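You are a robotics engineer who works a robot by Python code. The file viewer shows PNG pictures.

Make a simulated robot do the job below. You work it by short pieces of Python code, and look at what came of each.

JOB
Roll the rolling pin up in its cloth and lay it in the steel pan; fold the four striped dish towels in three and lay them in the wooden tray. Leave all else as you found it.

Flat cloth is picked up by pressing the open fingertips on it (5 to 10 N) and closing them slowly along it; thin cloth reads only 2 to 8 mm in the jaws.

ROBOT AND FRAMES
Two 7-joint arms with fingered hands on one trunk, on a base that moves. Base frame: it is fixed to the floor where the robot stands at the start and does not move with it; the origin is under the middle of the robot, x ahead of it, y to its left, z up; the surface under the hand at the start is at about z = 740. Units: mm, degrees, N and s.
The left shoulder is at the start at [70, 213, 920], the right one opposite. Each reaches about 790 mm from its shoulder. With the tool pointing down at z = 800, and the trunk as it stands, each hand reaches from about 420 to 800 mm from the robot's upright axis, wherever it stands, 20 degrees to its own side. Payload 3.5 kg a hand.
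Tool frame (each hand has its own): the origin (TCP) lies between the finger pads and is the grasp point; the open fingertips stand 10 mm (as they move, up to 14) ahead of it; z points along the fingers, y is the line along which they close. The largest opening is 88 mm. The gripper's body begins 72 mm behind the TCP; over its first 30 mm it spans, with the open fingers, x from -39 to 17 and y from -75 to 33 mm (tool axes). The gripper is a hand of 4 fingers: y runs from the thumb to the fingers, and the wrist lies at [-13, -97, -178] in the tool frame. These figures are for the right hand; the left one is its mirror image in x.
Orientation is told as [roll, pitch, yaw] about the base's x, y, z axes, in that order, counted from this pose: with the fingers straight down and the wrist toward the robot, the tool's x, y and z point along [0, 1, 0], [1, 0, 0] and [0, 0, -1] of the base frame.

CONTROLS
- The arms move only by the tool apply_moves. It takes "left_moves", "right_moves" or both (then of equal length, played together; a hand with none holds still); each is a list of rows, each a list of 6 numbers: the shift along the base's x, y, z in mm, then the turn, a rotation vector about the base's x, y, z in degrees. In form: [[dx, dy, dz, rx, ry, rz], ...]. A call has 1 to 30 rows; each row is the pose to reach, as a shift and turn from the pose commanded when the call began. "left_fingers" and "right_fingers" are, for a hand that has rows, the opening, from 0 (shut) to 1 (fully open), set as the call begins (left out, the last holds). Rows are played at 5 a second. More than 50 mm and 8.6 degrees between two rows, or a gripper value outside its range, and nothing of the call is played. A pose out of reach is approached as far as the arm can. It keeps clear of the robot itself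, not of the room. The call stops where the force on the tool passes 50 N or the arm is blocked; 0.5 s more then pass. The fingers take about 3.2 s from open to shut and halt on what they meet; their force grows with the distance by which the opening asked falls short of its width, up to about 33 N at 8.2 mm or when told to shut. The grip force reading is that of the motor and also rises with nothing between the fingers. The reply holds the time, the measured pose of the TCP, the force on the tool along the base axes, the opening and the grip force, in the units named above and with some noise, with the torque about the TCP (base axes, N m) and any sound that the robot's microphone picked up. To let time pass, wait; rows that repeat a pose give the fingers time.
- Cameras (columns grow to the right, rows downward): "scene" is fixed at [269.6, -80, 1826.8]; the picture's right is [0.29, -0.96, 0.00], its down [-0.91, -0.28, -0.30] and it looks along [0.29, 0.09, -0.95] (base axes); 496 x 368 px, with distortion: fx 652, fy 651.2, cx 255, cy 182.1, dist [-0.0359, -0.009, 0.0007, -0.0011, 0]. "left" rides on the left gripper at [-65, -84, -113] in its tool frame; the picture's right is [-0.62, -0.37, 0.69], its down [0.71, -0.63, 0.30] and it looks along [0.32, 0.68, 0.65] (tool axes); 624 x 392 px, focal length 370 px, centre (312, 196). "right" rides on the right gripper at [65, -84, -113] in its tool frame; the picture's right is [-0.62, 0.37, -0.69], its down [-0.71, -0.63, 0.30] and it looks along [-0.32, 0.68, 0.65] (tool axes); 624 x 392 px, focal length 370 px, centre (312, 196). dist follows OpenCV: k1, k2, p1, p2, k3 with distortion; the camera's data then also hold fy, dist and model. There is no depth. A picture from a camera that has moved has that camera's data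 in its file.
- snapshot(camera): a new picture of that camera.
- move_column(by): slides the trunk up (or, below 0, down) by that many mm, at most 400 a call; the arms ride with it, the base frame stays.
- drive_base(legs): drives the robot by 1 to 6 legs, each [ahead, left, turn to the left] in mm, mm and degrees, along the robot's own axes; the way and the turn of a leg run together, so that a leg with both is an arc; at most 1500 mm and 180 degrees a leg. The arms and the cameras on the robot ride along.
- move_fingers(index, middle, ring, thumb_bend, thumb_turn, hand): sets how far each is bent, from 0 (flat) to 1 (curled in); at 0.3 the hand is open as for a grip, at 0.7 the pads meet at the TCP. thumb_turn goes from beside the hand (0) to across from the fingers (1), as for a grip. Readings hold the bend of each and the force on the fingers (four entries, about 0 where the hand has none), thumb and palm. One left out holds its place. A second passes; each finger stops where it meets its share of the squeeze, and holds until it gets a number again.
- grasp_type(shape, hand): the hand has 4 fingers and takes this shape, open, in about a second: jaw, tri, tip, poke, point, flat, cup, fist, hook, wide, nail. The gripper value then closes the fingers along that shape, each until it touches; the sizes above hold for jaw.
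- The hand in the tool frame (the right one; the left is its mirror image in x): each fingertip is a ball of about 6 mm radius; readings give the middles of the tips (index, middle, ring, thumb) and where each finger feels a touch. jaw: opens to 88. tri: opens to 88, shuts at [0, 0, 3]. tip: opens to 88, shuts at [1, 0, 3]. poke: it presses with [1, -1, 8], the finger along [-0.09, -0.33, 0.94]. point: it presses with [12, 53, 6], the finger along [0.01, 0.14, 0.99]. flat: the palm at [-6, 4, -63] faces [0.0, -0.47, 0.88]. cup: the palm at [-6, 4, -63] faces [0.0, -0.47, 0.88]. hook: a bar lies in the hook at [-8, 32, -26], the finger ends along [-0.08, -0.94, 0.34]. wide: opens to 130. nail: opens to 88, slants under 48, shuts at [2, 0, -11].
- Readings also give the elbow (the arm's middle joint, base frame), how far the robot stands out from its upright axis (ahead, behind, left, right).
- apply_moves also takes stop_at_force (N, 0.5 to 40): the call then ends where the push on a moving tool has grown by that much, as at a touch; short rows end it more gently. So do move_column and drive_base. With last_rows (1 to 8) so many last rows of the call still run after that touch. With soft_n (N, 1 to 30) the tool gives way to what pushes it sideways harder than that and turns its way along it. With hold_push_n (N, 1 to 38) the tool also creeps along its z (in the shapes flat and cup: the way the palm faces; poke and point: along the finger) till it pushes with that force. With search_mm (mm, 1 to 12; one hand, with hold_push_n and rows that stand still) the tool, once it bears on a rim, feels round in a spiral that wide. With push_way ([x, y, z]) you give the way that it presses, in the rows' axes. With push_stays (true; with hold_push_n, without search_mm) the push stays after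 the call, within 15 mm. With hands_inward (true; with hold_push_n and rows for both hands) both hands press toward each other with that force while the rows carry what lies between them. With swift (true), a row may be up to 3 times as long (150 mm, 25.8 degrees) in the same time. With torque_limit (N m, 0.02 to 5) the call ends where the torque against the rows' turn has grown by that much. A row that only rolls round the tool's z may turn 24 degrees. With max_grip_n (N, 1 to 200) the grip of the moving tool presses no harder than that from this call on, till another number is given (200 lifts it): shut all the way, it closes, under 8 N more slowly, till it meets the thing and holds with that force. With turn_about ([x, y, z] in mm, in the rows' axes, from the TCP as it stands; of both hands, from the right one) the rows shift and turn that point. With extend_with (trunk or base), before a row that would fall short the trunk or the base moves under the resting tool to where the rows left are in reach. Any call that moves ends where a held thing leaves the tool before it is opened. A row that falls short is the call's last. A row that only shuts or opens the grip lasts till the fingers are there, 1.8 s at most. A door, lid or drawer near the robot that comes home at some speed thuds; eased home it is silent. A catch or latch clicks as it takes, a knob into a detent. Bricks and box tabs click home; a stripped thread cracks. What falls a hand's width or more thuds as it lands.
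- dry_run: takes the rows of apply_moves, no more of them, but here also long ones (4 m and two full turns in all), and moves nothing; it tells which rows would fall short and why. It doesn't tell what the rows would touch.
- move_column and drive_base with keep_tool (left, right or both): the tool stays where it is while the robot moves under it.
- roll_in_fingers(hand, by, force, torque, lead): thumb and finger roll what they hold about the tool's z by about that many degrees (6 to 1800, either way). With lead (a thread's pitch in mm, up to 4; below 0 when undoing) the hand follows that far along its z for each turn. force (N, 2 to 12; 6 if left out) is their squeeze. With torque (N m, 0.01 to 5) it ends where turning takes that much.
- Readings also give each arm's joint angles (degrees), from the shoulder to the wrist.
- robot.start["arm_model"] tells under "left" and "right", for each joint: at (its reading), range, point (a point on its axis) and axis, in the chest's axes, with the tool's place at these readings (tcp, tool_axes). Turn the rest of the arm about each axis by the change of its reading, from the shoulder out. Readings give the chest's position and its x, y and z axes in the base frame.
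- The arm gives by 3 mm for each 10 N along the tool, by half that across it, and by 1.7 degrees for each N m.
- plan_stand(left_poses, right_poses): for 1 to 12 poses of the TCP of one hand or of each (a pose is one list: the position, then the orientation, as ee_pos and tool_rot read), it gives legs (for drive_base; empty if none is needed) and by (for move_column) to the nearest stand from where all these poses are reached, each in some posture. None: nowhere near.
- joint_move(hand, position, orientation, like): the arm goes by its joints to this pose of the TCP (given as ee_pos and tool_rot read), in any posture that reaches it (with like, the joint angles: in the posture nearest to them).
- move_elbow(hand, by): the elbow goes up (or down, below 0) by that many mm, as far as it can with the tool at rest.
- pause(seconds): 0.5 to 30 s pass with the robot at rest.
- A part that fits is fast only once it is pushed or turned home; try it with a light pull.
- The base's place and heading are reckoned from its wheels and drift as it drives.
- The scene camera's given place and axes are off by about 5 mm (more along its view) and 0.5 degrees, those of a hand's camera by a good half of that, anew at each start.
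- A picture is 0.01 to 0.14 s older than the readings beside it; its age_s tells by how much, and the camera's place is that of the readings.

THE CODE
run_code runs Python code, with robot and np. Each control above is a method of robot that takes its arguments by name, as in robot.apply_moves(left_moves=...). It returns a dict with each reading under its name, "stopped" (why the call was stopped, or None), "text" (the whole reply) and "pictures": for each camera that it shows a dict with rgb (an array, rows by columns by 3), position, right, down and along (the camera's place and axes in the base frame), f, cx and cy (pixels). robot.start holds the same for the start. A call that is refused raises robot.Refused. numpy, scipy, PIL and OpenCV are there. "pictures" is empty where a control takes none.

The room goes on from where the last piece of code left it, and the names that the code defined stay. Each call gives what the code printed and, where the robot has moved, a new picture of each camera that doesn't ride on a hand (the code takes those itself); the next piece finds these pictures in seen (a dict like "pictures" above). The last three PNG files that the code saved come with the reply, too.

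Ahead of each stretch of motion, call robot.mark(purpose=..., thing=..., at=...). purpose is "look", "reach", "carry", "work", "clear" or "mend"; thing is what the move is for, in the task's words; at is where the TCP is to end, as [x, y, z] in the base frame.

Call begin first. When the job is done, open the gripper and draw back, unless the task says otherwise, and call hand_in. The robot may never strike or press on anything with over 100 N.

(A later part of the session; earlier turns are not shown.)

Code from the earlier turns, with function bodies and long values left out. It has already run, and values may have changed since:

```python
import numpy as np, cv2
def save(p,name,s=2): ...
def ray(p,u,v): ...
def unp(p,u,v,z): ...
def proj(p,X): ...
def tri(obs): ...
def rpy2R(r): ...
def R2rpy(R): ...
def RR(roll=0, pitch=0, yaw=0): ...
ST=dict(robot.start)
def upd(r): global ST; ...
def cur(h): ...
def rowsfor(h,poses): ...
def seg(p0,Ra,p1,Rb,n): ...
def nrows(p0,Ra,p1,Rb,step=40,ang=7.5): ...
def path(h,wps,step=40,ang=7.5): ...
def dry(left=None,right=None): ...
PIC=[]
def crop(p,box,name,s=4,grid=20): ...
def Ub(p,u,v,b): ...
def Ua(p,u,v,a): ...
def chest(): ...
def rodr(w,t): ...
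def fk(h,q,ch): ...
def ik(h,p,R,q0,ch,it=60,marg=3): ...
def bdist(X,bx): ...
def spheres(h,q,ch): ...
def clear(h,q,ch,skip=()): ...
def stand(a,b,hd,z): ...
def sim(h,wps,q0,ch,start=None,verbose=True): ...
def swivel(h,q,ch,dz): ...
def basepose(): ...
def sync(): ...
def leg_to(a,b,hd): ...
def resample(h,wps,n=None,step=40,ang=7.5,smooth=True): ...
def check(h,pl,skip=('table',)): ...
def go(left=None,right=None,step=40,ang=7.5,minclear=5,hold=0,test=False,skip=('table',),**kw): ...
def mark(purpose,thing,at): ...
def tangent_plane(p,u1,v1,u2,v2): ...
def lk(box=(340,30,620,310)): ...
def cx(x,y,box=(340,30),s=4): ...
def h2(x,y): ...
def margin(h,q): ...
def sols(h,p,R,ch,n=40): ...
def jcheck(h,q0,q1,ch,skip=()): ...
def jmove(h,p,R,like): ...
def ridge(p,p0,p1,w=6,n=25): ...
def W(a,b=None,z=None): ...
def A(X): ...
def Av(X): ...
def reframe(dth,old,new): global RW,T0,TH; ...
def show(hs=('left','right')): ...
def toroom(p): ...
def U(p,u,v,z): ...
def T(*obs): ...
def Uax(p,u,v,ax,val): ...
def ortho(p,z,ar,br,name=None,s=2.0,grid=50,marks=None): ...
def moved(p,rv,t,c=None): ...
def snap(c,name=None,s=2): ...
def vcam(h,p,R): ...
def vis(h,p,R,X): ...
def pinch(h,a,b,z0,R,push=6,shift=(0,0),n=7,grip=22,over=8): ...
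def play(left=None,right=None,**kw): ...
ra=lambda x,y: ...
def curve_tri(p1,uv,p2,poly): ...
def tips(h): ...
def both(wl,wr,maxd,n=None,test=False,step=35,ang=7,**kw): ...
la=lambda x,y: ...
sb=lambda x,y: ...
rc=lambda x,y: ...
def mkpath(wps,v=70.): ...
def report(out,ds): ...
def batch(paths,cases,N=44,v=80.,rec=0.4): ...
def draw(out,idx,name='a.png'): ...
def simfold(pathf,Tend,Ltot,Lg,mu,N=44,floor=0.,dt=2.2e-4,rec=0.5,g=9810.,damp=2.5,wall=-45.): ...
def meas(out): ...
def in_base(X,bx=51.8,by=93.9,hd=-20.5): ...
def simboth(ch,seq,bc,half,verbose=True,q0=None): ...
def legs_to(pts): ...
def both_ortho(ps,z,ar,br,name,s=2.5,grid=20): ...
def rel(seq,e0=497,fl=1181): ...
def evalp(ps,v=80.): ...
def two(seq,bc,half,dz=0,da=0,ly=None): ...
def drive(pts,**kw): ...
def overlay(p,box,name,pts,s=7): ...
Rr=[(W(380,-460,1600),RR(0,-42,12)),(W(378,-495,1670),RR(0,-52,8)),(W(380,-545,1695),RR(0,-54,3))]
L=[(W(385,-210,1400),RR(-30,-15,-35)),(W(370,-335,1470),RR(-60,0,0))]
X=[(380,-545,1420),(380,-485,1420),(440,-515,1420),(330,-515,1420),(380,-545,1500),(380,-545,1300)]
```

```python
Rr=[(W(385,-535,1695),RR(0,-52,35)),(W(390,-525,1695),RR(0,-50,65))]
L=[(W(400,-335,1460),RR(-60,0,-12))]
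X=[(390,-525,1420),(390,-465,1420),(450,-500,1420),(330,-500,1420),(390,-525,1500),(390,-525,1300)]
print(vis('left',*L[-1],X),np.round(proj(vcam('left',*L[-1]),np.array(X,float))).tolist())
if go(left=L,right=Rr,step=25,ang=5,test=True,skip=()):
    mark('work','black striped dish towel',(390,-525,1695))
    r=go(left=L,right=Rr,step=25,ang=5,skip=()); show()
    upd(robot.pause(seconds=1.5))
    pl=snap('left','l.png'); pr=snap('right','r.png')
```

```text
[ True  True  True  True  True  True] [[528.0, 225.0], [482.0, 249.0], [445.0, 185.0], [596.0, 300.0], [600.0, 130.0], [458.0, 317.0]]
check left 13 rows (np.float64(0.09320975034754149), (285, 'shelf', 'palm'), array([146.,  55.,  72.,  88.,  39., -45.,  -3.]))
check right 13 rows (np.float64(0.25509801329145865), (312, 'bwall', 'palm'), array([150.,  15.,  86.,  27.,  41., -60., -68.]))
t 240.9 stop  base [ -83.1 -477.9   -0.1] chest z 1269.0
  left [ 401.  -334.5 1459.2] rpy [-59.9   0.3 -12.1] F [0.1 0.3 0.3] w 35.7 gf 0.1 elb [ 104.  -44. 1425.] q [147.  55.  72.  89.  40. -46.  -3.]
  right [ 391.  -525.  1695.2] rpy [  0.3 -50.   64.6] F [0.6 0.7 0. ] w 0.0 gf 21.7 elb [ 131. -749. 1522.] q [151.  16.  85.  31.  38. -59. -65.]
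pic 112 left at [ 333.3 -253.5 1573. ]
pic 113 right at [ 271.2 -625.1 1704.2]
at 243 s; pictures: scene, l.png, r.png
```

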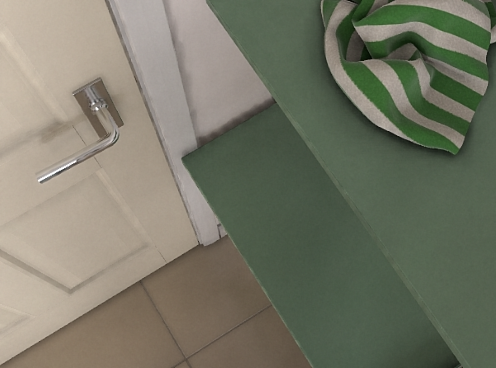

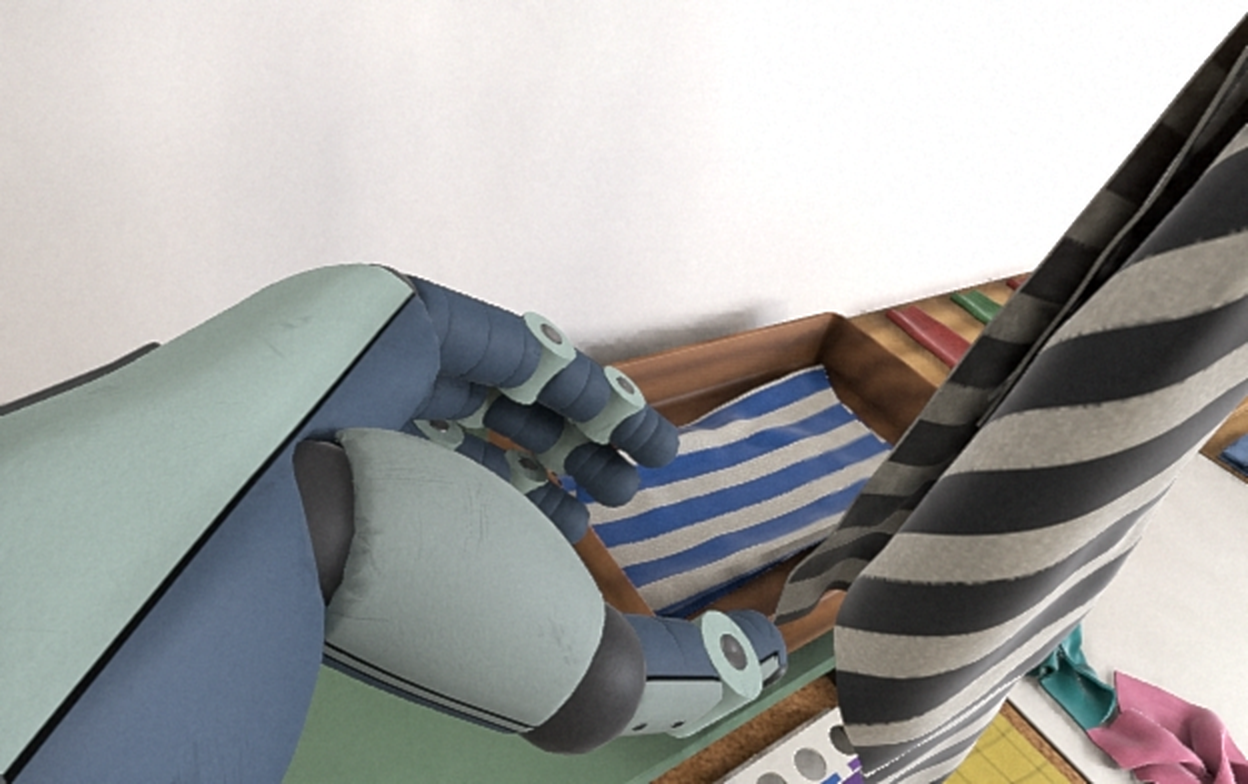

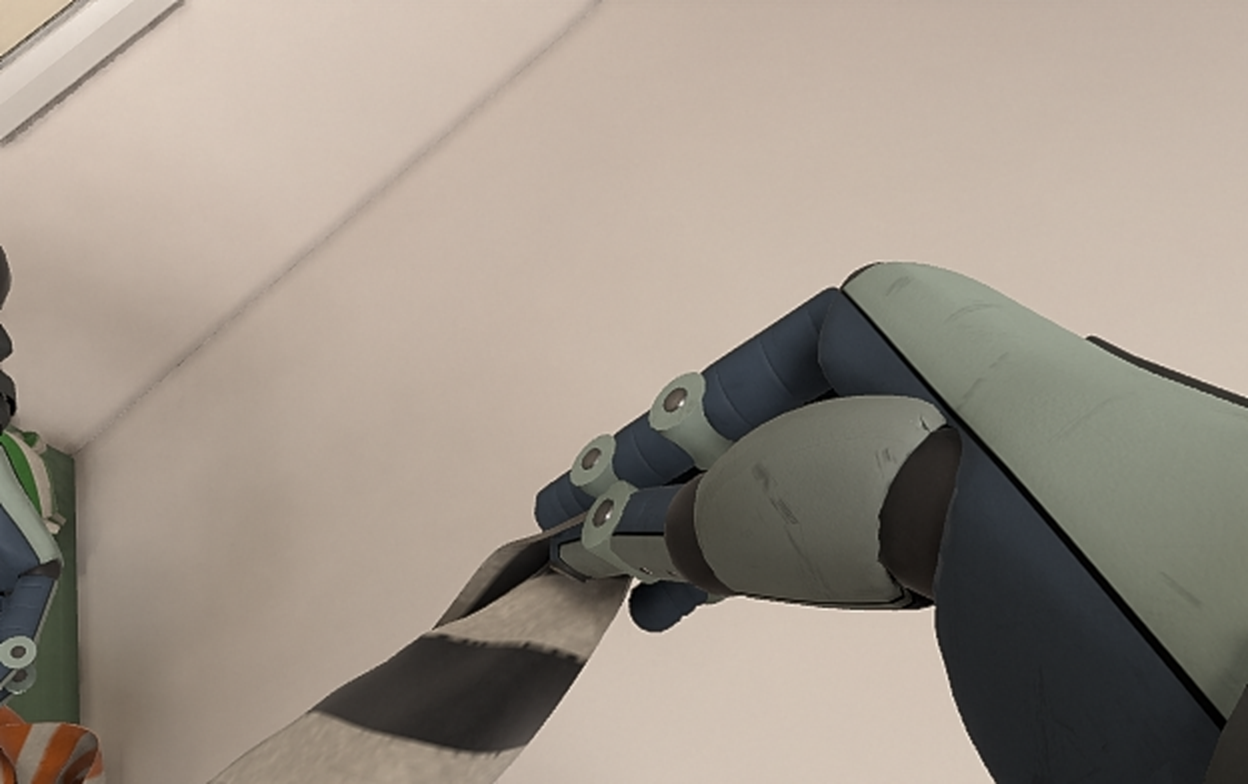

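```python
Rr=[(W(350,-525,1685),RR(0,-50,82))]
L=[(W(405,-345,1445),RR(-60,0,-25))]
X=[(350,-525,1410),(350,-465,1410),(410,-500,1410),(300,-500,1410),(350,-525,1500),(350,-525,1300)]
print(vis('left',*L[-1],X),np.round(proj(vcam('left',*L[-1]),np.array(X,float))).tolist(),vcam('left',*L[-1])['position'])
if go(left=L,right=Rr,step=10,ang=3,test=True,skip=()):
    mark('work','black striped dish towel',(350,-525,1685))
    r=go(left=L,right=Rr,step=10,ang=3,skip=()); show()
    upd(robot.pause(seconds=1.5))
    pl0=pl; pl=snap('left','l.png')
```

```text
[ True  True  True  True False  True] [[534.0, 223.0], [507.0, 263.0], [445.0, 191.0], [603.0, 286.0], [621.0, 110.0], [466.0, 312.0]] [ 356.5 -250.3 1557.8]
check left 6 rows (np.float64(0.20907681772619513), (262, 'bwall', 'palm'), array([140.,  50.,  71.,  80.,  33., -58., -10.]))
check right 6 rows (np.float64(0.01576728546752088), (315, 'bwall', 'palm'), array([146.,  18.,  91.,  30.,  34., -73., -66.]))
t 244.7 stop  base [ -83.1 -477.9   -0.1] chest z 1269.0
  left [ 405.7 -344.2 1444.3] rpy [-60.1   0.1 -24.6] F [0.3 0.3 0.3] w 35.7 gf 0.1 elb [ 131.  -58. 1423.] q [140.  51.  71.  81.  33. -58.  -9.]
  right [ 350.  -524.6 1684.5] rpy [  0.  -49.9  82. ] F [0.2 0.2 0.1] w 0.0 gf 22.2 elb [ 145. -761. 1511.] q [147.  18.  92.  32.  33. -72. -65.]
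pic 114 left at [ 357.  -249.8 1557.5]
at 246 s; pictures: scene, l.png
```

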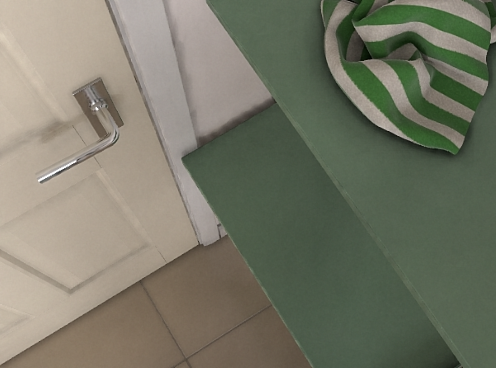

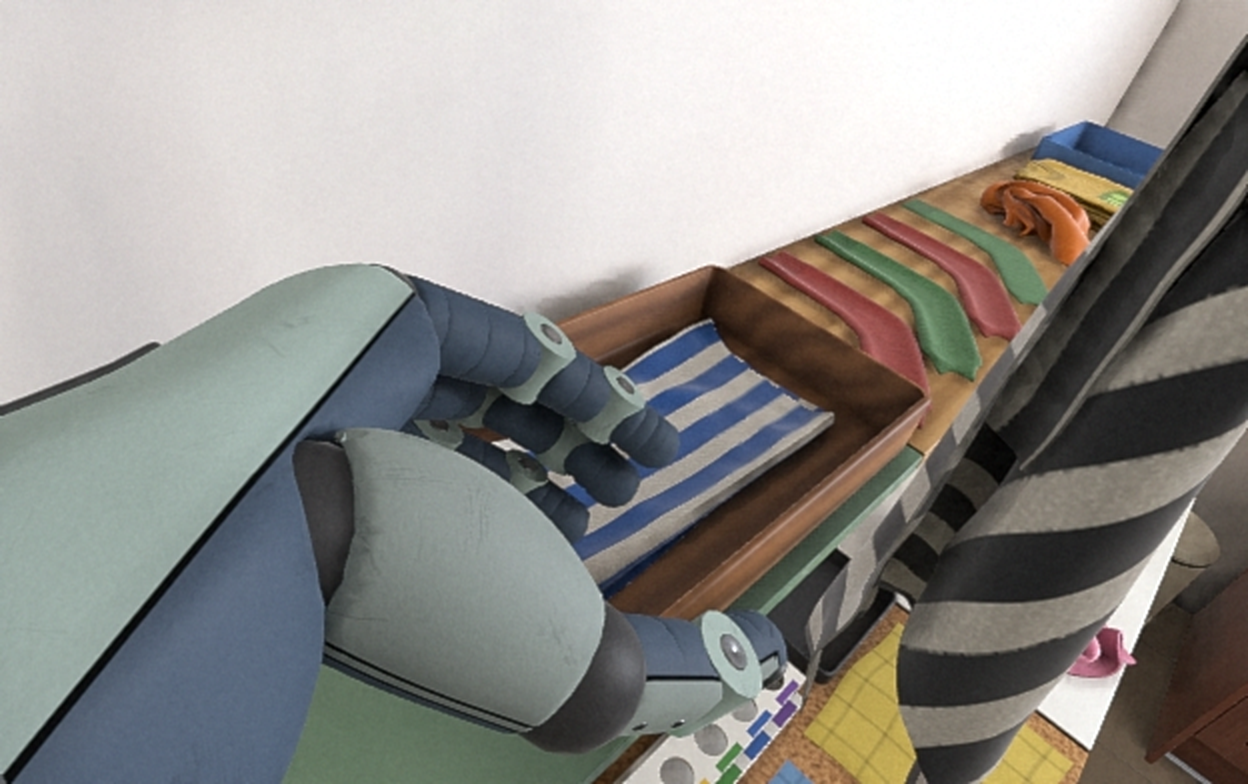

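```python
pl2=snap('left',False)
def bright(p,g=0.55):
    q=dict(p); q['rgb']=(255*(p['rgb']/255.)**g).astype(np.uint8); return q
crop(bright(pl),(440,90,624,320),'c1.png',5); crop(bright(pl2),(440,90,624,320),'c2.png',5); crop(bright(pl0),(440,60,624,290),'c3.png',5)
```

```text
pic 115 left at [ 357.  -249.8 1557.5]
at 246 s; pictures: c1.png, c2.png, c3.png
```

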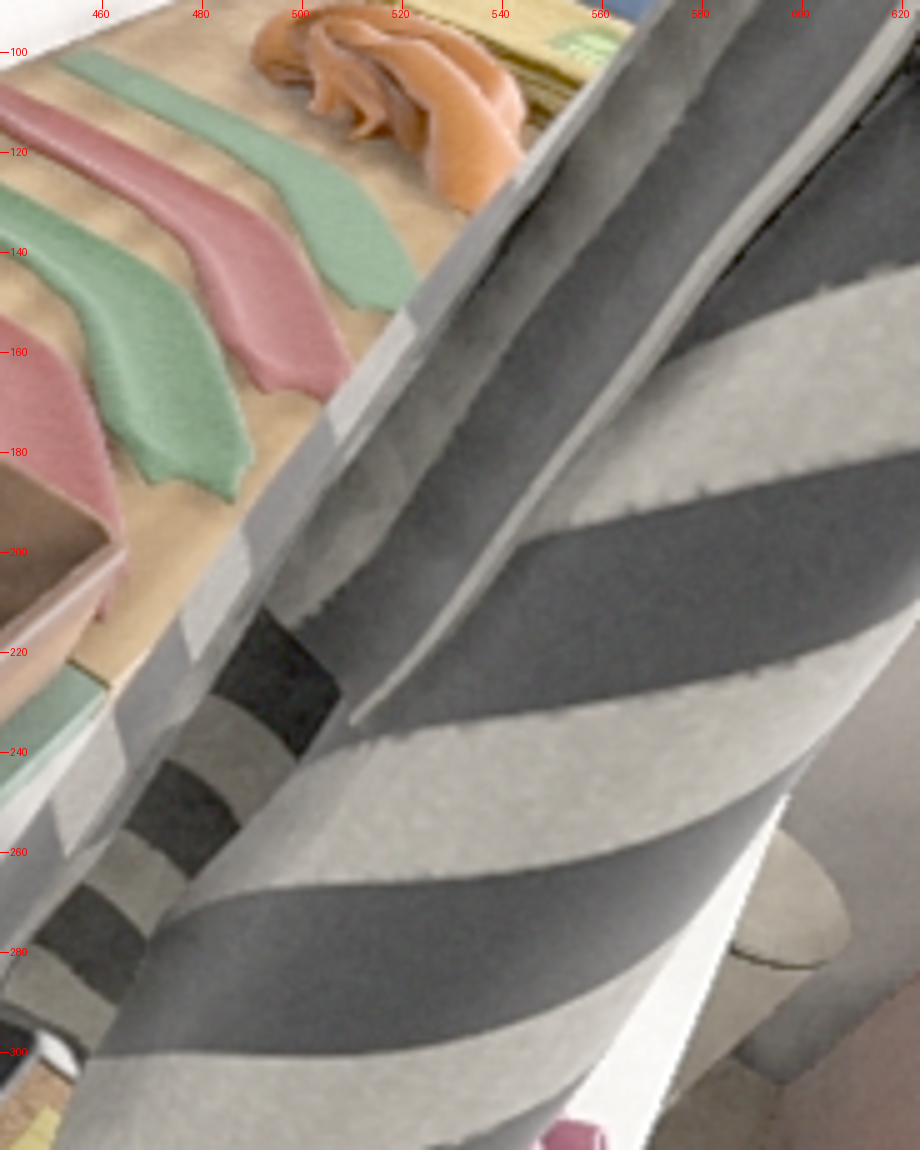

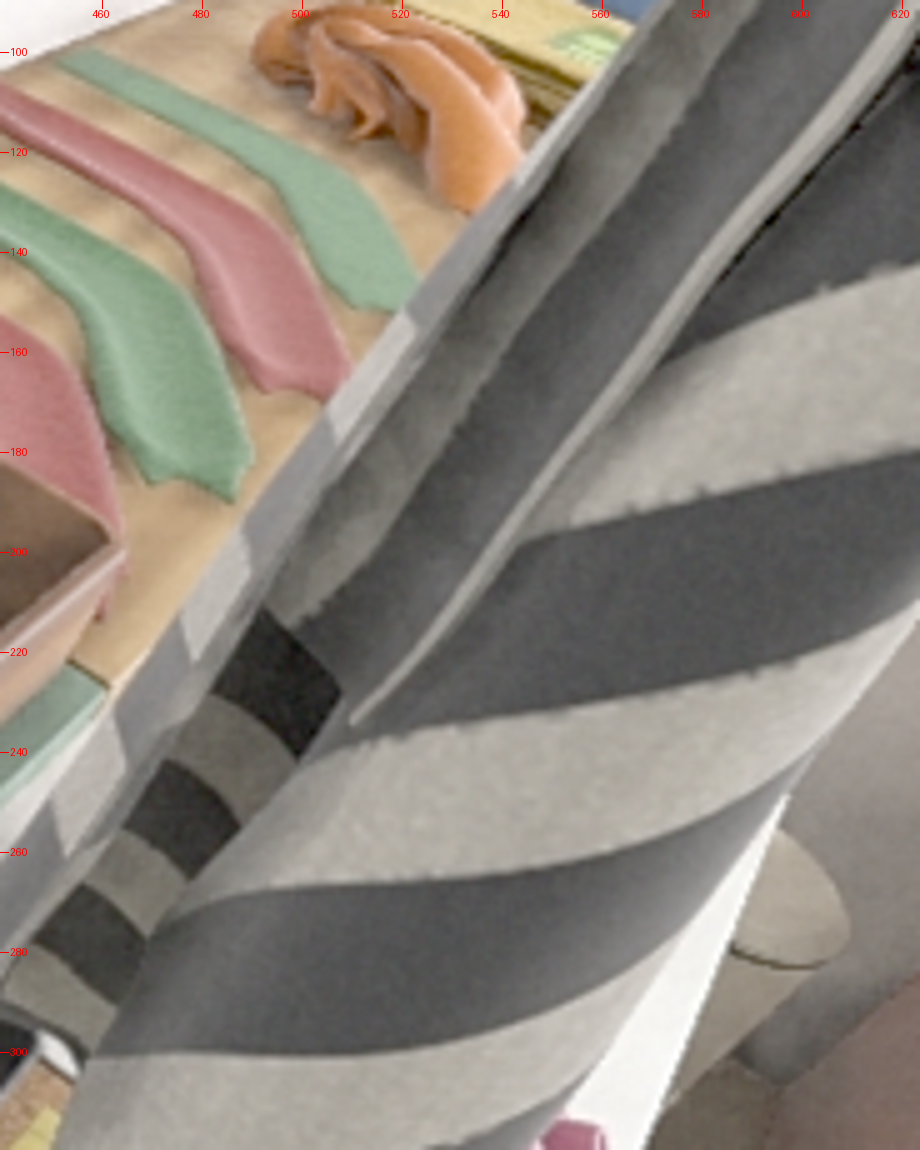

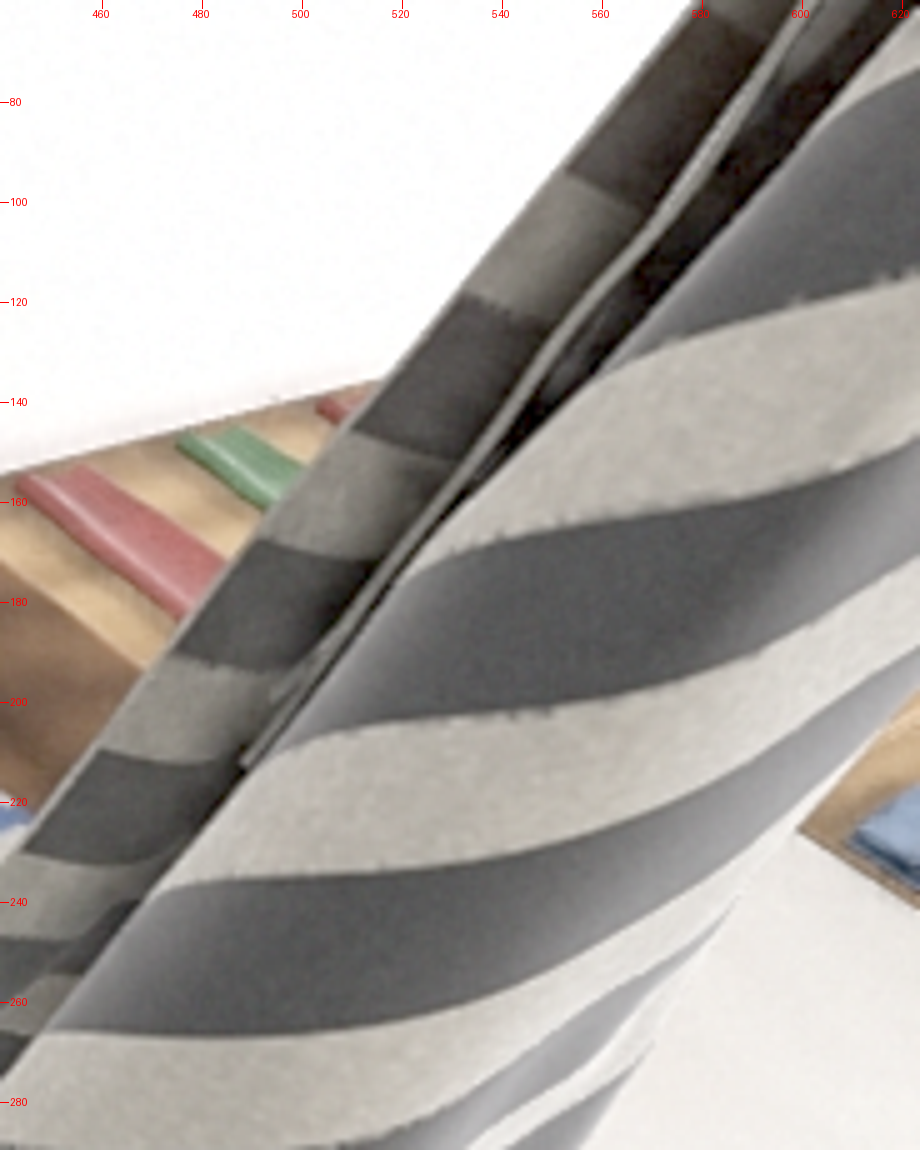

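```python
H=A(cur('right')[0]); print(H)
def along_ray(p,uv,bs):
    d=ray(p,*uv); o=p['position']
    for b in bs:
        X=o+d*(b-o[1])/d[1]; print(uv,np.round(X),round(np.linalg.norm(X-H)))
along_ray(pl,(510,234),(-470,-485,-500,-515,-530))
along_ray(pl,(499,215),(-500,-515,-530,-545))
along_ray(pl,(450,325),(-440,-455,-470,-485))
along_ray(pl,(403,345),(-440,-470,-500))
print('before'); H0=PIC[113]['tool'][0]; 
d=ray(pl0,488.5,213); o=pl0['position']
for b in (-470,-485,-500,-515,-530):
    X=o+d*(b-o[1])/d[1]; print(np.round(X),round(np.linalg.norm(X-H0)),np.round(X-H0))
```

```text
[ 349.8 -524.8 1684.9]
(510, 234) [ 360. -470. 1426.] 265
(510, 234) [ 360. -485. 1417.] 271
(510, 234) [ 361. -500. 1408.] 278
(510, 234) [ 361. -515. 1399.] 286
(510, 234) [ 361. -530. 1390.] 295
(499, 215) [ 373. -500. 1416.] 271
(499, 215) [ 374. -515. 1408.] 278
(499, 215) [ 375. -530. 1399.] 287
(499, 215) [ 376. -545. 1391.] 296
(450, 325) [ 357. -440. 1362.] 334
(450, 325) [ 357. -455. 1346.] 346
(450, 325) [ 357. -470. 1331.] 358
(450, 325) [ 357. -485. 1315.] 372
(403, 345) [ 374. -440. 1313.] 382
(403, 345) [ 377. -470. 1274.] 415
(403, 345) [ 379. -500. 1236.] 451
before
[ 402. -470. 1441.] 260 [  12.   55. -254.]
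[ 407. -485. 1432.] 267 [  17.   40. -263.]
[ 412. -500. 1423.] 274 [  22.   25. -272.]
[ 417. -515. 1414.] 283 [  26.   10. -281.]
[ 422. -530. 1405.] 292 [  31.   -5. -291.]
at 246 s; pictures: none, as the robot has not moved
```

```python
for p_,rp in (((350,-530,1650),(60,0,30)),((350,-530,1650),(60,0,15)),((350,-530,1630),(60,5,30)),((340,-530,1620),(60,0,45)),((350,-530,1650),(70,0,30))):
    Rr=[(W(*p_),RR(*rp))]
    print(p_,rp,go(right=Rr,step=15,ang=6,test=True,skip=()))
    X=np.array([np.array(p_)+d for d in ([0,0,-100],[0,0,-270],[0,60,-270],[60,0,-270],[-60,0,-270])],float)
    print('   ',vis('right',*Rr[-1],X),np.round(proj(vcam('right',*Rr[-1]),X)).tolist())
```

```text
check right 13 rows (np.float64(0.08951642146582216), (309, 'bwall', 'palm'), array([149.,   7.,  64.,  15.,  32., -97.,   3.]))
(350, -530, 1650) (60, 0, 30) True
    [False False False False False] [[334.0, 377.0], [365.0, 471.0], [322.0, 414.0], [413.0, 419.0], [310.0, 531.0]]
check right 14 rows (np.float64(0.2561280152518741), (328, 'bwall', 'palm'), array([157.,  11.,  67.,  28.,  61., -78., -13.]))
(350, -530, 1650) (60, 0, 15) True
    [False False False False False] [[334.0, 377.0], [365.0, 471.0], [310.0, 428.0], [398.0, 408.0], [325.0, 550.0]]
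check right 14 rows (np.float64(0.04316934607386154), (307, 'bwall', 'palm'), array([149.,   8.,  61.,  19.,  39., -99.,  -2.]))
(350, -530, 1630) (60, 5, 30) True
    [False False False False False] [[339.0, 362.0], [372.0, 441.0], [329.0, 389.0], [417.0, 391.0], [322.0, 497.0]]
check right 12 rows (np.float64(0.28257036238328026), (285, 'bwall', 'w6'), array([ 143.,    8.,   70.,   15.,   28., -105.,   -2.]))
(340, -530, 1620) (60, 0, 45) True
    [False False False False False] [[334.0, 377.0], [365.0, 471.0], [335.0, 404.0], [425.0, 435.0], [301.0, 510.0]]
check right 14 rows (np.float64(0.2892062902621727), (307, 'bwall', 'palm'), array([148.,  12.,  76.,  22.,  54., -88., -11.]))
(350, -530, 1650) (70, 0, 30) True
    [ True False False False False] [[363.0, 385.0], [422.0, 493.0], [370.0, 434.0], [468.0, 434.0], [369.0, 561.0]]
at 246 s; pictures: scene
```

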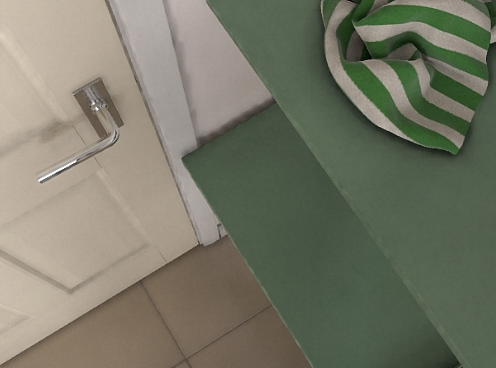

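```python
Rr=[(W(345,-530,1620),RR(60,2,36))]
L=[(W(400,-335,1400),RR(-60,0,-20))]
if go(left=L,right=Rr,step=15,ang=6,test=True,skip=()):
    mark('work','black striped dish towel',(345,-530,1620))
    r=go(left=L,right=Rr,step=15,ang=6,skip=()); show()
    upd(robot.pause(seconds=1.5))
    pl=snap('left',False); save(bright(pl,.7),'l.png',2); pr=snap('right',False); save(bright(pr,.7),'r.png',2)
```

```text
check left 13 rows (np.float64(0.03308994343940443), (224, 'shelf', 'palm'), array([139.,  59.,  70.,  93.,  33., -48.,  -9.]))
check right 13 rows (np.float64(0.29277249490853324), (305, 'bwall', 'palm'), array([148.,  10.,  65.,  22.,  44., -98., -11.]))
t 249.8 stop  base [ -83.1 -477.9   -0.1] chest z 1268.8
  left [ 399.9 -334.1 1399.3] rpy [-60.    0.1 -20.2] F [0.2 0.3 0.5] w 35.7 gf 0.1 elb [ 117.  -31. 1393.] q [137.  59.  73.  93.  35. -48. -10.]
  right [ 345.3 -529.4 1620.1] rpy [59.9  2.1 35.9] F [-0.1 -0.5  0.4] w 0.0 gf 22.0 elb [ 150. -721. 1515.] q [149.  10.  66.  23.  43. -98. -10.]
pic 116 left at [ 344.5 -244.1 1512.8]
pic 117 right at [ 317.9 -629.4 1736.5]
at 253 s; pictures: scene, l.png, r.png
```

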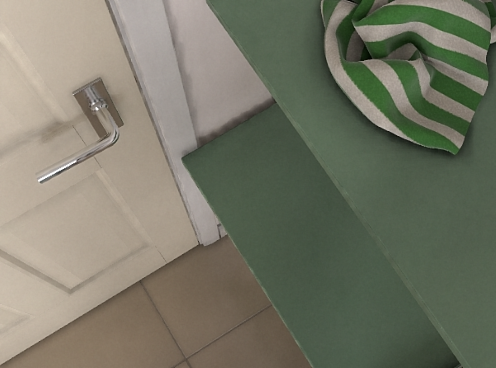

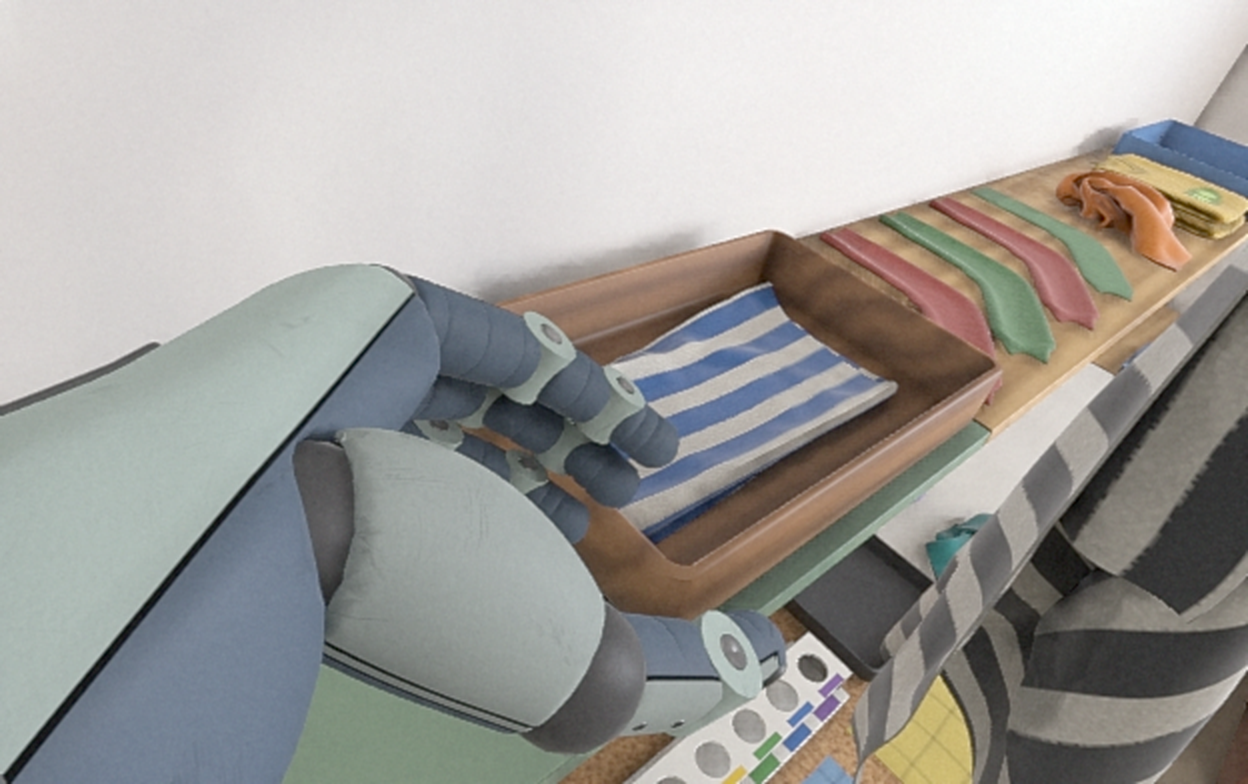

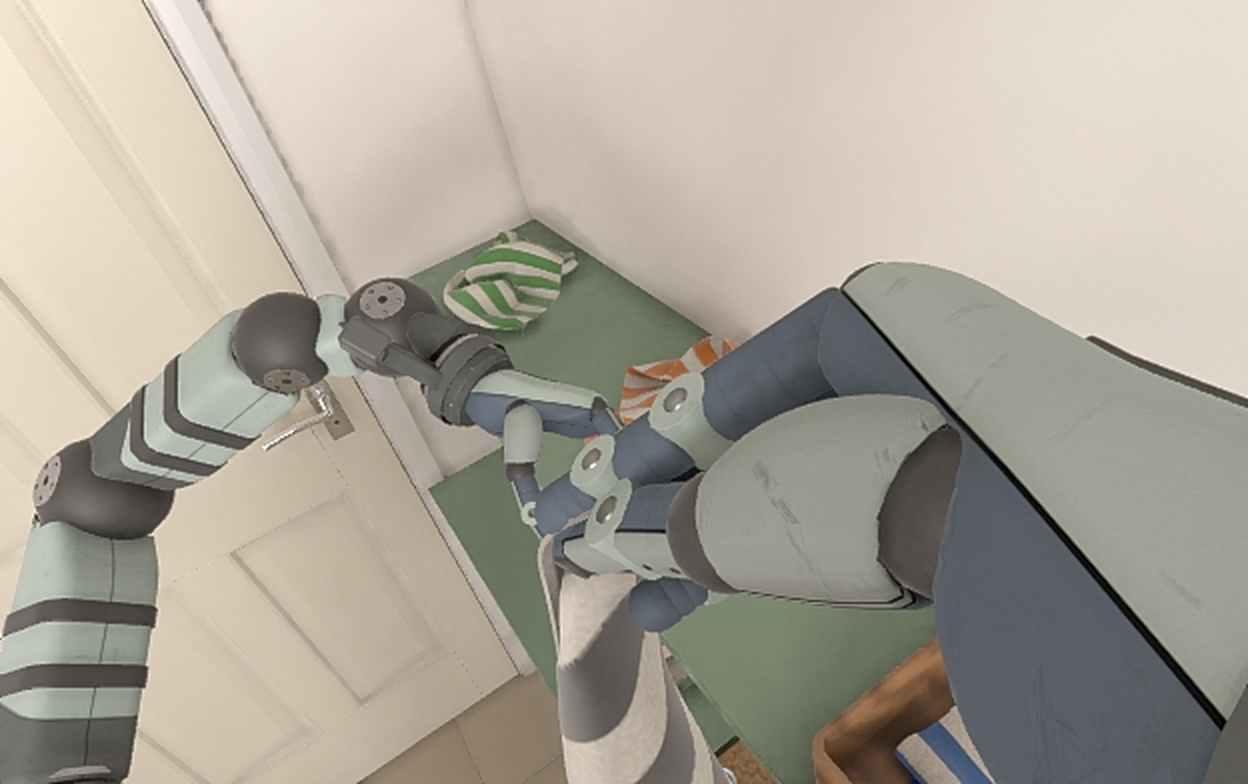

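```python
crop(bright(pl),(440,150,624,392),'c1.png',5)
H=A(cur('right')[0])
along_ray(pl,(594,309),(-470,-485,-500,-515))
along_ray(pl,(561,288),(-470,-485,-500,-515,-530))
along_ray(pl,(531,262),(-485,-500,-515,-530,-545))
```

```text
(594, 309) [ 308. -470. 1366.] 264
(594, 309) [ 306. -485. 1356.] 271
(594, 309) [ 303. -500. 1346.] 279
(594, 309) [ 301. -515. 1336.] 287
(561, 288) [ 326. -470. 1365.] 263
(561, 288) [ 325. -485. 1355.] 270
(561, 288) [ 324. -500. 1345.] 277
(561, 288) [ 323. -515. 1335.] 286
(561, 288) [ 322. -530. 1326.] 295
(531, 262) [ 347. -485. 1358.] 265
(531, 262) [ 347. -500. 1349.] 273
(531, 262) [ 347. -515. 1339.] 281
(531, 262) [ 348. -530. 1330.] 290
(531, 262) [ 348. -545. 1320.] 300
at 253 s; pictures: c1.png
```

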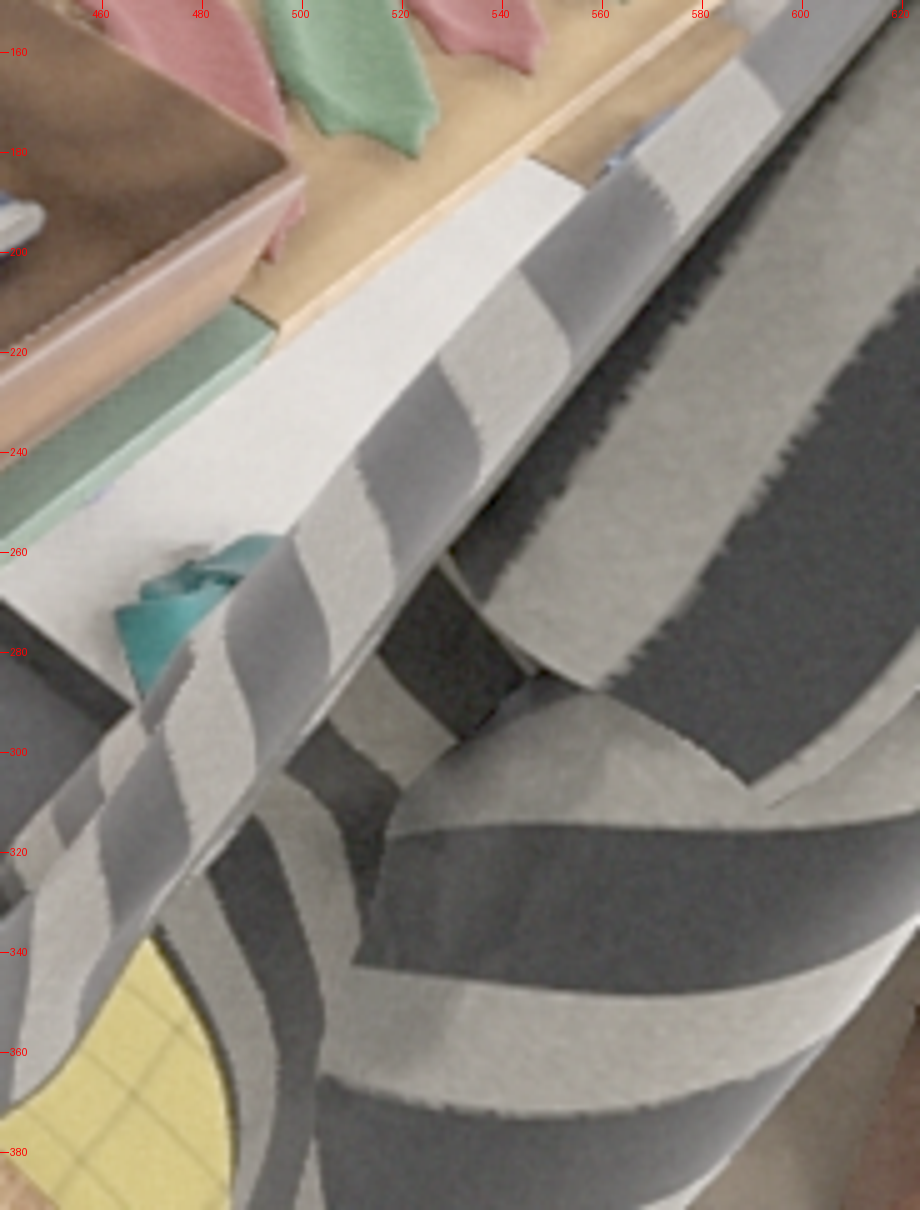

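```python
Rr=[(W(380,-540,1675),RR(60,2,2))]
L=[(W(380,-350,1455),RR(-60,0,0))]
X=np.array([(375,-481,1411),(380,-540,1411),(375,-490,1480)],float)
print(vis('left',*L[-1],X),np.round(proj(vcam('left',*L[-1]),X)).tolist(),vcam('left',*L[-1])['position'])
if go(left=L,right=Rr,step=10,ang=3.5,test=True,skip=()):
    mark('reach','black striped dish towel',(380,-350,1455))
    r=go(left=L,right=Rr,step=10,ang=3.5,skip=()); show()
    upd(robot.pause(seconds=1.5))
    pl=snap('left',False); save(bright(pl,.7),'l.png',2); crop(bright(pl),(420,130,624,392),'c1.png',4)
```

```text
[ True  True  True] [[505.0, 280.0], [560.0, 258.0], [586.0, 192.0]] [ 296.  -284.6 1567.8]
check left 10 rows (np.float64(0.23028618983481544), (230, 'shelf', 'palm'), array([149.,  59.,  78., 103.,  47., -29.,   9.]))
check right 10 rows (np.float64(0.04972769888528659), (306, 'bwall', 'palm'), array([157.,   4.,  50.,  16.,  44., -85.,   9.]))
t 257.2 stop  base [ -83.1 -477.9   -0.1] chest z 1269.1
  left [ 380.  -349.1 1454.3] rpy [-60.1  -0.1  -0.1] F [0.4 0.2 0.3] w 35.7 gf 0.0 elb [  84.  -29. 1418.] q [150.  59.  77. 104.  46. -29.   9.]
  right [ 379.7 -539.5 1675.3] rpy [59.7  1.9  1.8] F [-0.1  0.2  0.1] w 0.0 gf 22.1 elb [ 118. -691. 1535.] q [157.   3.  49.  16.  44. -85.   9.]
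pic 118 left at [ 296.  -283.6 1567.4]
at 259 s; pictures: scene, l.png, c1.png
```

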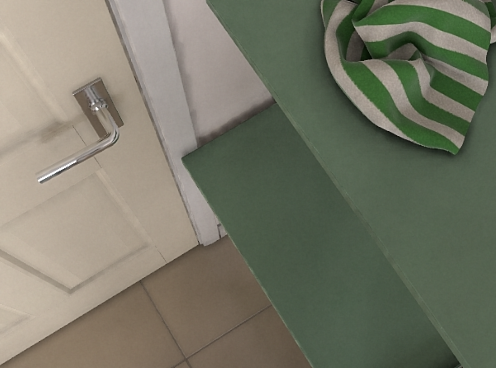

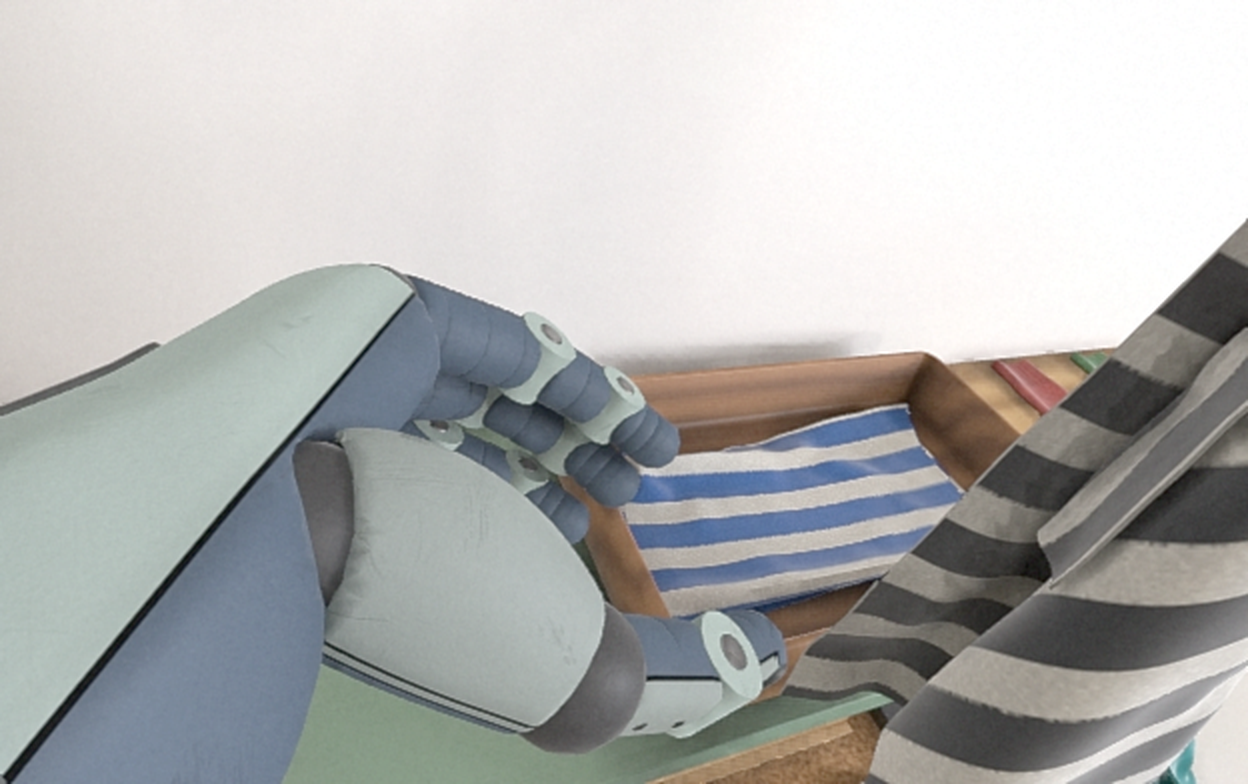

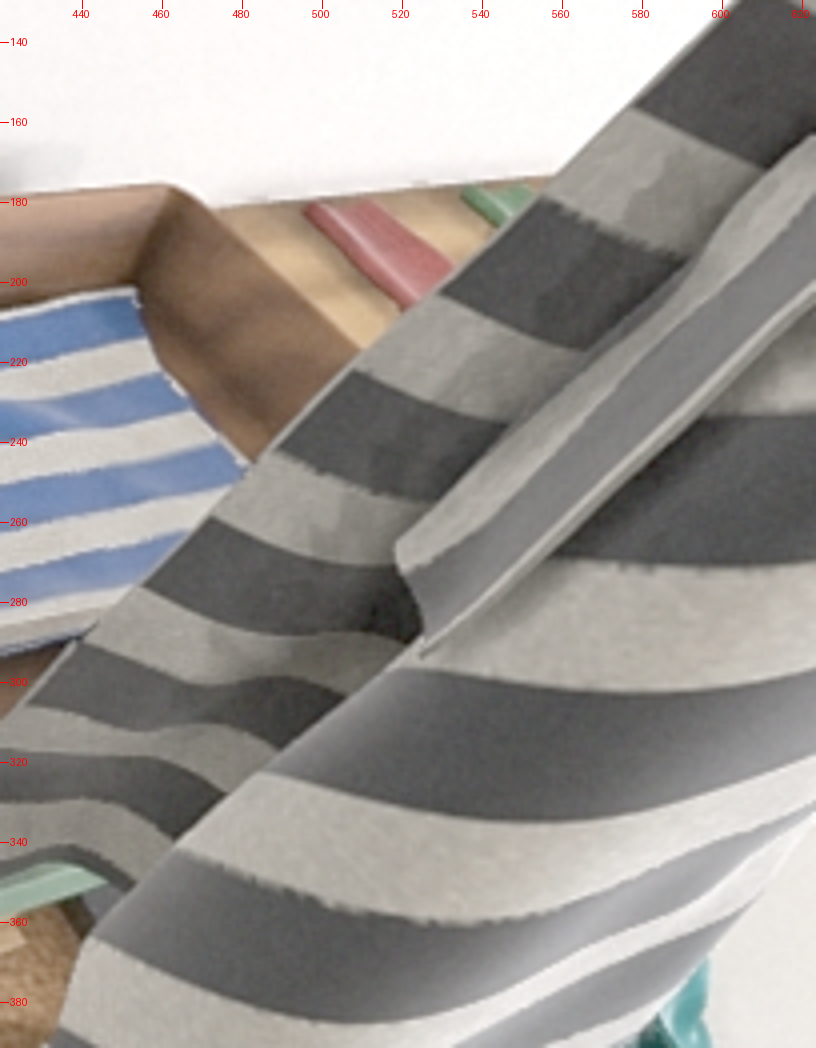

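```python
ch=chest(); q0=ST['right_joint angles']
for rp in ((60,0,2),(45,-25,10),(40,-35,15),(30,-40,20),(45,-35,5)):
    print(rp)
    sim('right',[('left',W(395,-420,1670),RR(*rp)),('back',W(490,-385,1665),RR(*rp)),('down',W(505,-385,1480),RR(60,0,10)),('side',W(495,-230,1478),RR(60,0,10))],q0,ch)
```

```text
(60, 0, 2)
   left err 0/0 q [153.  -8.  53.  12.  30. -76.  27.] elbow [ 135. -627. 1519.] (304, 'bwall', 'palm')
   back err 45/45 q [141. -12.  46.   5.   0. -70.  50.] elbow [ 182. -613. 1479.] (244, 'bwall', 'palm')
   down err 0/26 q [125.  -7.   2.   5. -67. -37. 102.] elbow [ 245. -656. 1413.] (183, 'bwall', 'palm')
   side err 8/8 q [132. -20.  52.  24.   2. -44.  42.] elbow [ 202. -572. 1436.] (186, 'bwall', 'palm')
(45, -25, 10)
   left err 0/0 q [154. -12.  67.   5.  55. -60. -24.] elbow [ 121. -604. 1519.] (315, 'bwall', 'palm')
   back err 27/27 q [142. -13.  44.   5.   0. -62.  24.] elbow [ 180. -608. 1479.] (241, 'bwall', 'palm')
   down err 0/13 q [129. -11. 101.   5.  68. -37. -36.] elbow [ 205. -611. 1454.] (183, 'bwall', 'palm')
   side err 8/8 q [132. -20.  52.  24.   2. -44.  42.] elbow [ 202. -572. 1436.] (186, 'bwall', 'palm')
(40, -35, 15)
   left err 0/0 q [154.  -8. 104.   5.  70. -29. -56.] elbow [ 110. -623. 1531.] (318, 'bwall', 'palm')
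   back err 15/15 q [141. -13.  46.   5.   0. -57.  13.] elbow [ 183. -608. 1477.] (235, 'bwall', 'palm')
   down err 0/1 q [138.   8.  58.  54.   8. -41.  26.] elbow [ 197. -711. 1479.] (183, 'bwall', 'palm')
   side err 8/8 q [132. -20.  52.  24.   2. -44.  42.] elbow [ 202. -572. 1436.] (186, 'bwall', 'palm')
(30, -40, 20)
   left err 0/0 q [154.  -8. 113.   5.  71. -18. -69.] elbow [ 105. -625. 1534.] (322, 'bwall', 'palm')
   back err 13/13 q [142. -14.  43.   5.   0. -55.   6.] elbow [ 179. -605. 1478.] (238, 'bwall', 'palm')
   down err 0/0 q [129. -11. 101.   5.  67. -37. -36.] elbow [ 205. -611. 1454.] (183, 'bwall', 'palm')
   side err 8/8 q [132. -20.  52.  24.   2. -44.  42.] elbow [ 202. -572. 1436.] (186, 'bwall', 'palm')
(45, -35, 5)
   left err 8/8 q [152.  -7. 135.   5.  73.   7. -64.] elbow [ 106. -638. 1536.] (323, 'bwall', 'palm')
   back err 0/0 q [144. -12.  39.  11.   0. -50.  23.] elbow [ 172. -612. 1487.] (232, 'bwall', 'palm')
   down err 0/0 q [140.   7.  52.  54.  -0. -41.  33.] elbow [ 193. -708. 1483.] (183, 'bwall', 'palm')
   side err 8/8 q [132. -20.  52.  24.   2. -44.  42.] elbow [ 202. -572. 1436.] (186, 'bwall', 'palm')
at 259 s; pictures: none, as the robot has not moved
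```

```python
ch=stand(-95,-368,0,1269); q0=ST['right_joint angles']
for rp in ((55,-20,5),(50,-28,5)):
    print(rp)
    sim('right',[('left',W(400,-395,1672),RR(57,-8,3)),('back',W(492,-385,1668),RR(*rp)),('down',W(510,-390,1480),RR(60,0,10)),('side',W(500,-235,1478),RR(60,0,10))],q0,ch)
ql=ST['left_joint angles']
sim('left',[('away',W(400,-150,1420),RR(-60,0,0)),('b',W(480,-70,1310),RR(-58,0,0)),('pre',W(495,-150,1250),RR(-58,0,5)),('grasp',W(497,-232,1220),RR(-58,0,5))],ql,ch)
```

```text
(55, -20, 5)
   left err 0/0 q [152.  -0.  54.  12.  40. -76.   4.] elbow [ 124. -555. 1523.] (303, 'bwall', 'palm')
   back err 17/17 q [144.   4.  48.  20.   0. -60.  24.] elbow [ 161. -581. 1499.] (229, 'bwall', 'palm')
   down err 0/3 q [121.   6.  26.   5. -66. -60.  86.] elbow [ 240. -597. 1397.] (178, 'bwall', 'palm')
   side err 0/0 q [125. -11.  17.   9. -51. -47.  86.] elbow [ 226. -517. 1411.] (180, 'bwall', 'palm')
(50, -28, 5)
   left err 0/0 q [152.  -0.  54.  12.  40. -76.   4.] elbow [ 124. -555. 1523.] (303, 'bwall', 'palm')
   back err 6/6 q [144.   2.  45.  18.   0. -57.  17.] elbow [ 161. -573. 1498.] (227, 'bwall', 'palm')
   down err 0/0 q [138.  20.  51.  54.   1. -51.  23.] elbow [ 177. -659. 1470.] (178, 'bwall', 'palm')
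   side err 0/0 q [135.  -0.  55.  44.   5. -43.  30.] elbow [ 192. -557. 1467.] (180, 'bwall', 'palm')
   away err 0/0 q [147.  65.  71.  93.  47. -37.  -8.] elbow [  64.  100. 1390.] (248, 'shelf', 'palm')
   b err 0/0 q [131.  63.  62.  76.  35. -44. -25.] elbow [ 100.   97. 1361.] (135, 'shelf', 'palm')
   pre err 0/0 q [121.  63.  65.  93.  25. -21. -15.] elbow [ 112.   97. 1340.] (75, 'shelf', 'palm')
   grasp err 0/0 q [116.  56.  66. 100.  20.  -8.  -9.] elbow [ 145.   76. 1340.] (45, 'shelf', 'palm')
at 259 s; pictures: none, as the robot has not moved
```

```python
mark('carry','black striped dish towel',(505,-385,1480))
r=drive([(-95,-368,0)])
Rr=[(W(400,-392,1672),RR(56,-12,3)),(W(485,-380,1660),RR(50,-30,5)),(W(508,-385,1580),RR(55,-15,8)),(W(510,-388,1485),RR(60,0,10))]
L=[(W(400,-130,1420),RR(-60,0,0)),(W(480,-60,1330),RR(-58,0,-5))]
if go(left=L,right=Rr,step=20,ang=5,test=True,skip=()):
    r=go(left=L,right=Rr,step=20,ang=5,skip=()); show()
    pl=snap('left',False); save(bright(pl,.8),'l.png',2)
```

```text
t 261.3 stop  base [ -93.  -371.6   -0.6] chest z 1269.2
  left [ 369.4 -240.8 1454.7] rpy [-60.1   0.   -0.1] F [0.4 0.9 0. ] w 35.7 gf 0.1 elb [  75.   76. 1418.] q [150.  59.  77. 103.  46. -29.   9.]
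  right [ 368.8 -430.9 1675.5] rpy [59.7  1.9  1.8] F [ 0.2 -0.2 -0.3] w 0.0 gf 21.5 elb [ 107. -584. 1535.] q [157.   4.  50.  16.  44. -85.   9.]
check left 17 rows (np.float64(0.009207638795214822), (155, 'shelf', 'palm'), array([133.,  59.,  60.,  66.,  38., -55., -30.]))
check right 17 rows (np.float64(0.27044064931252676), (178, 'bwall', 'palm'), array([129.,  -1.,  82.,   5.,  68., -58., -39.]))
t 266.0 stop  base [ -92.9 -371.9   -0.6] chest z 1268.7
  left [ 480.   -61.5 1329.9] rpy [-58.   -0.2  -5.1] F [0.2 0.3 0.1] w 35.7 gf 0.1 elb [ 112.   81. 1375.] q [134.  60.  59.  67.  37. -55. -30.]
  right [ 509.3 -390.5 1485.3] rpy [59.8  0.  10. ] F [-0.1 -0.3  0.6] w 0.0 gf 21.6 elb [ 201. -647. 1453.] q [129.  17.  88.  41.  53. -43. -19.]
pic 119 left at [ 401.9    7.5 1445.2]
at 266 s; pictures: scene, l.png
```

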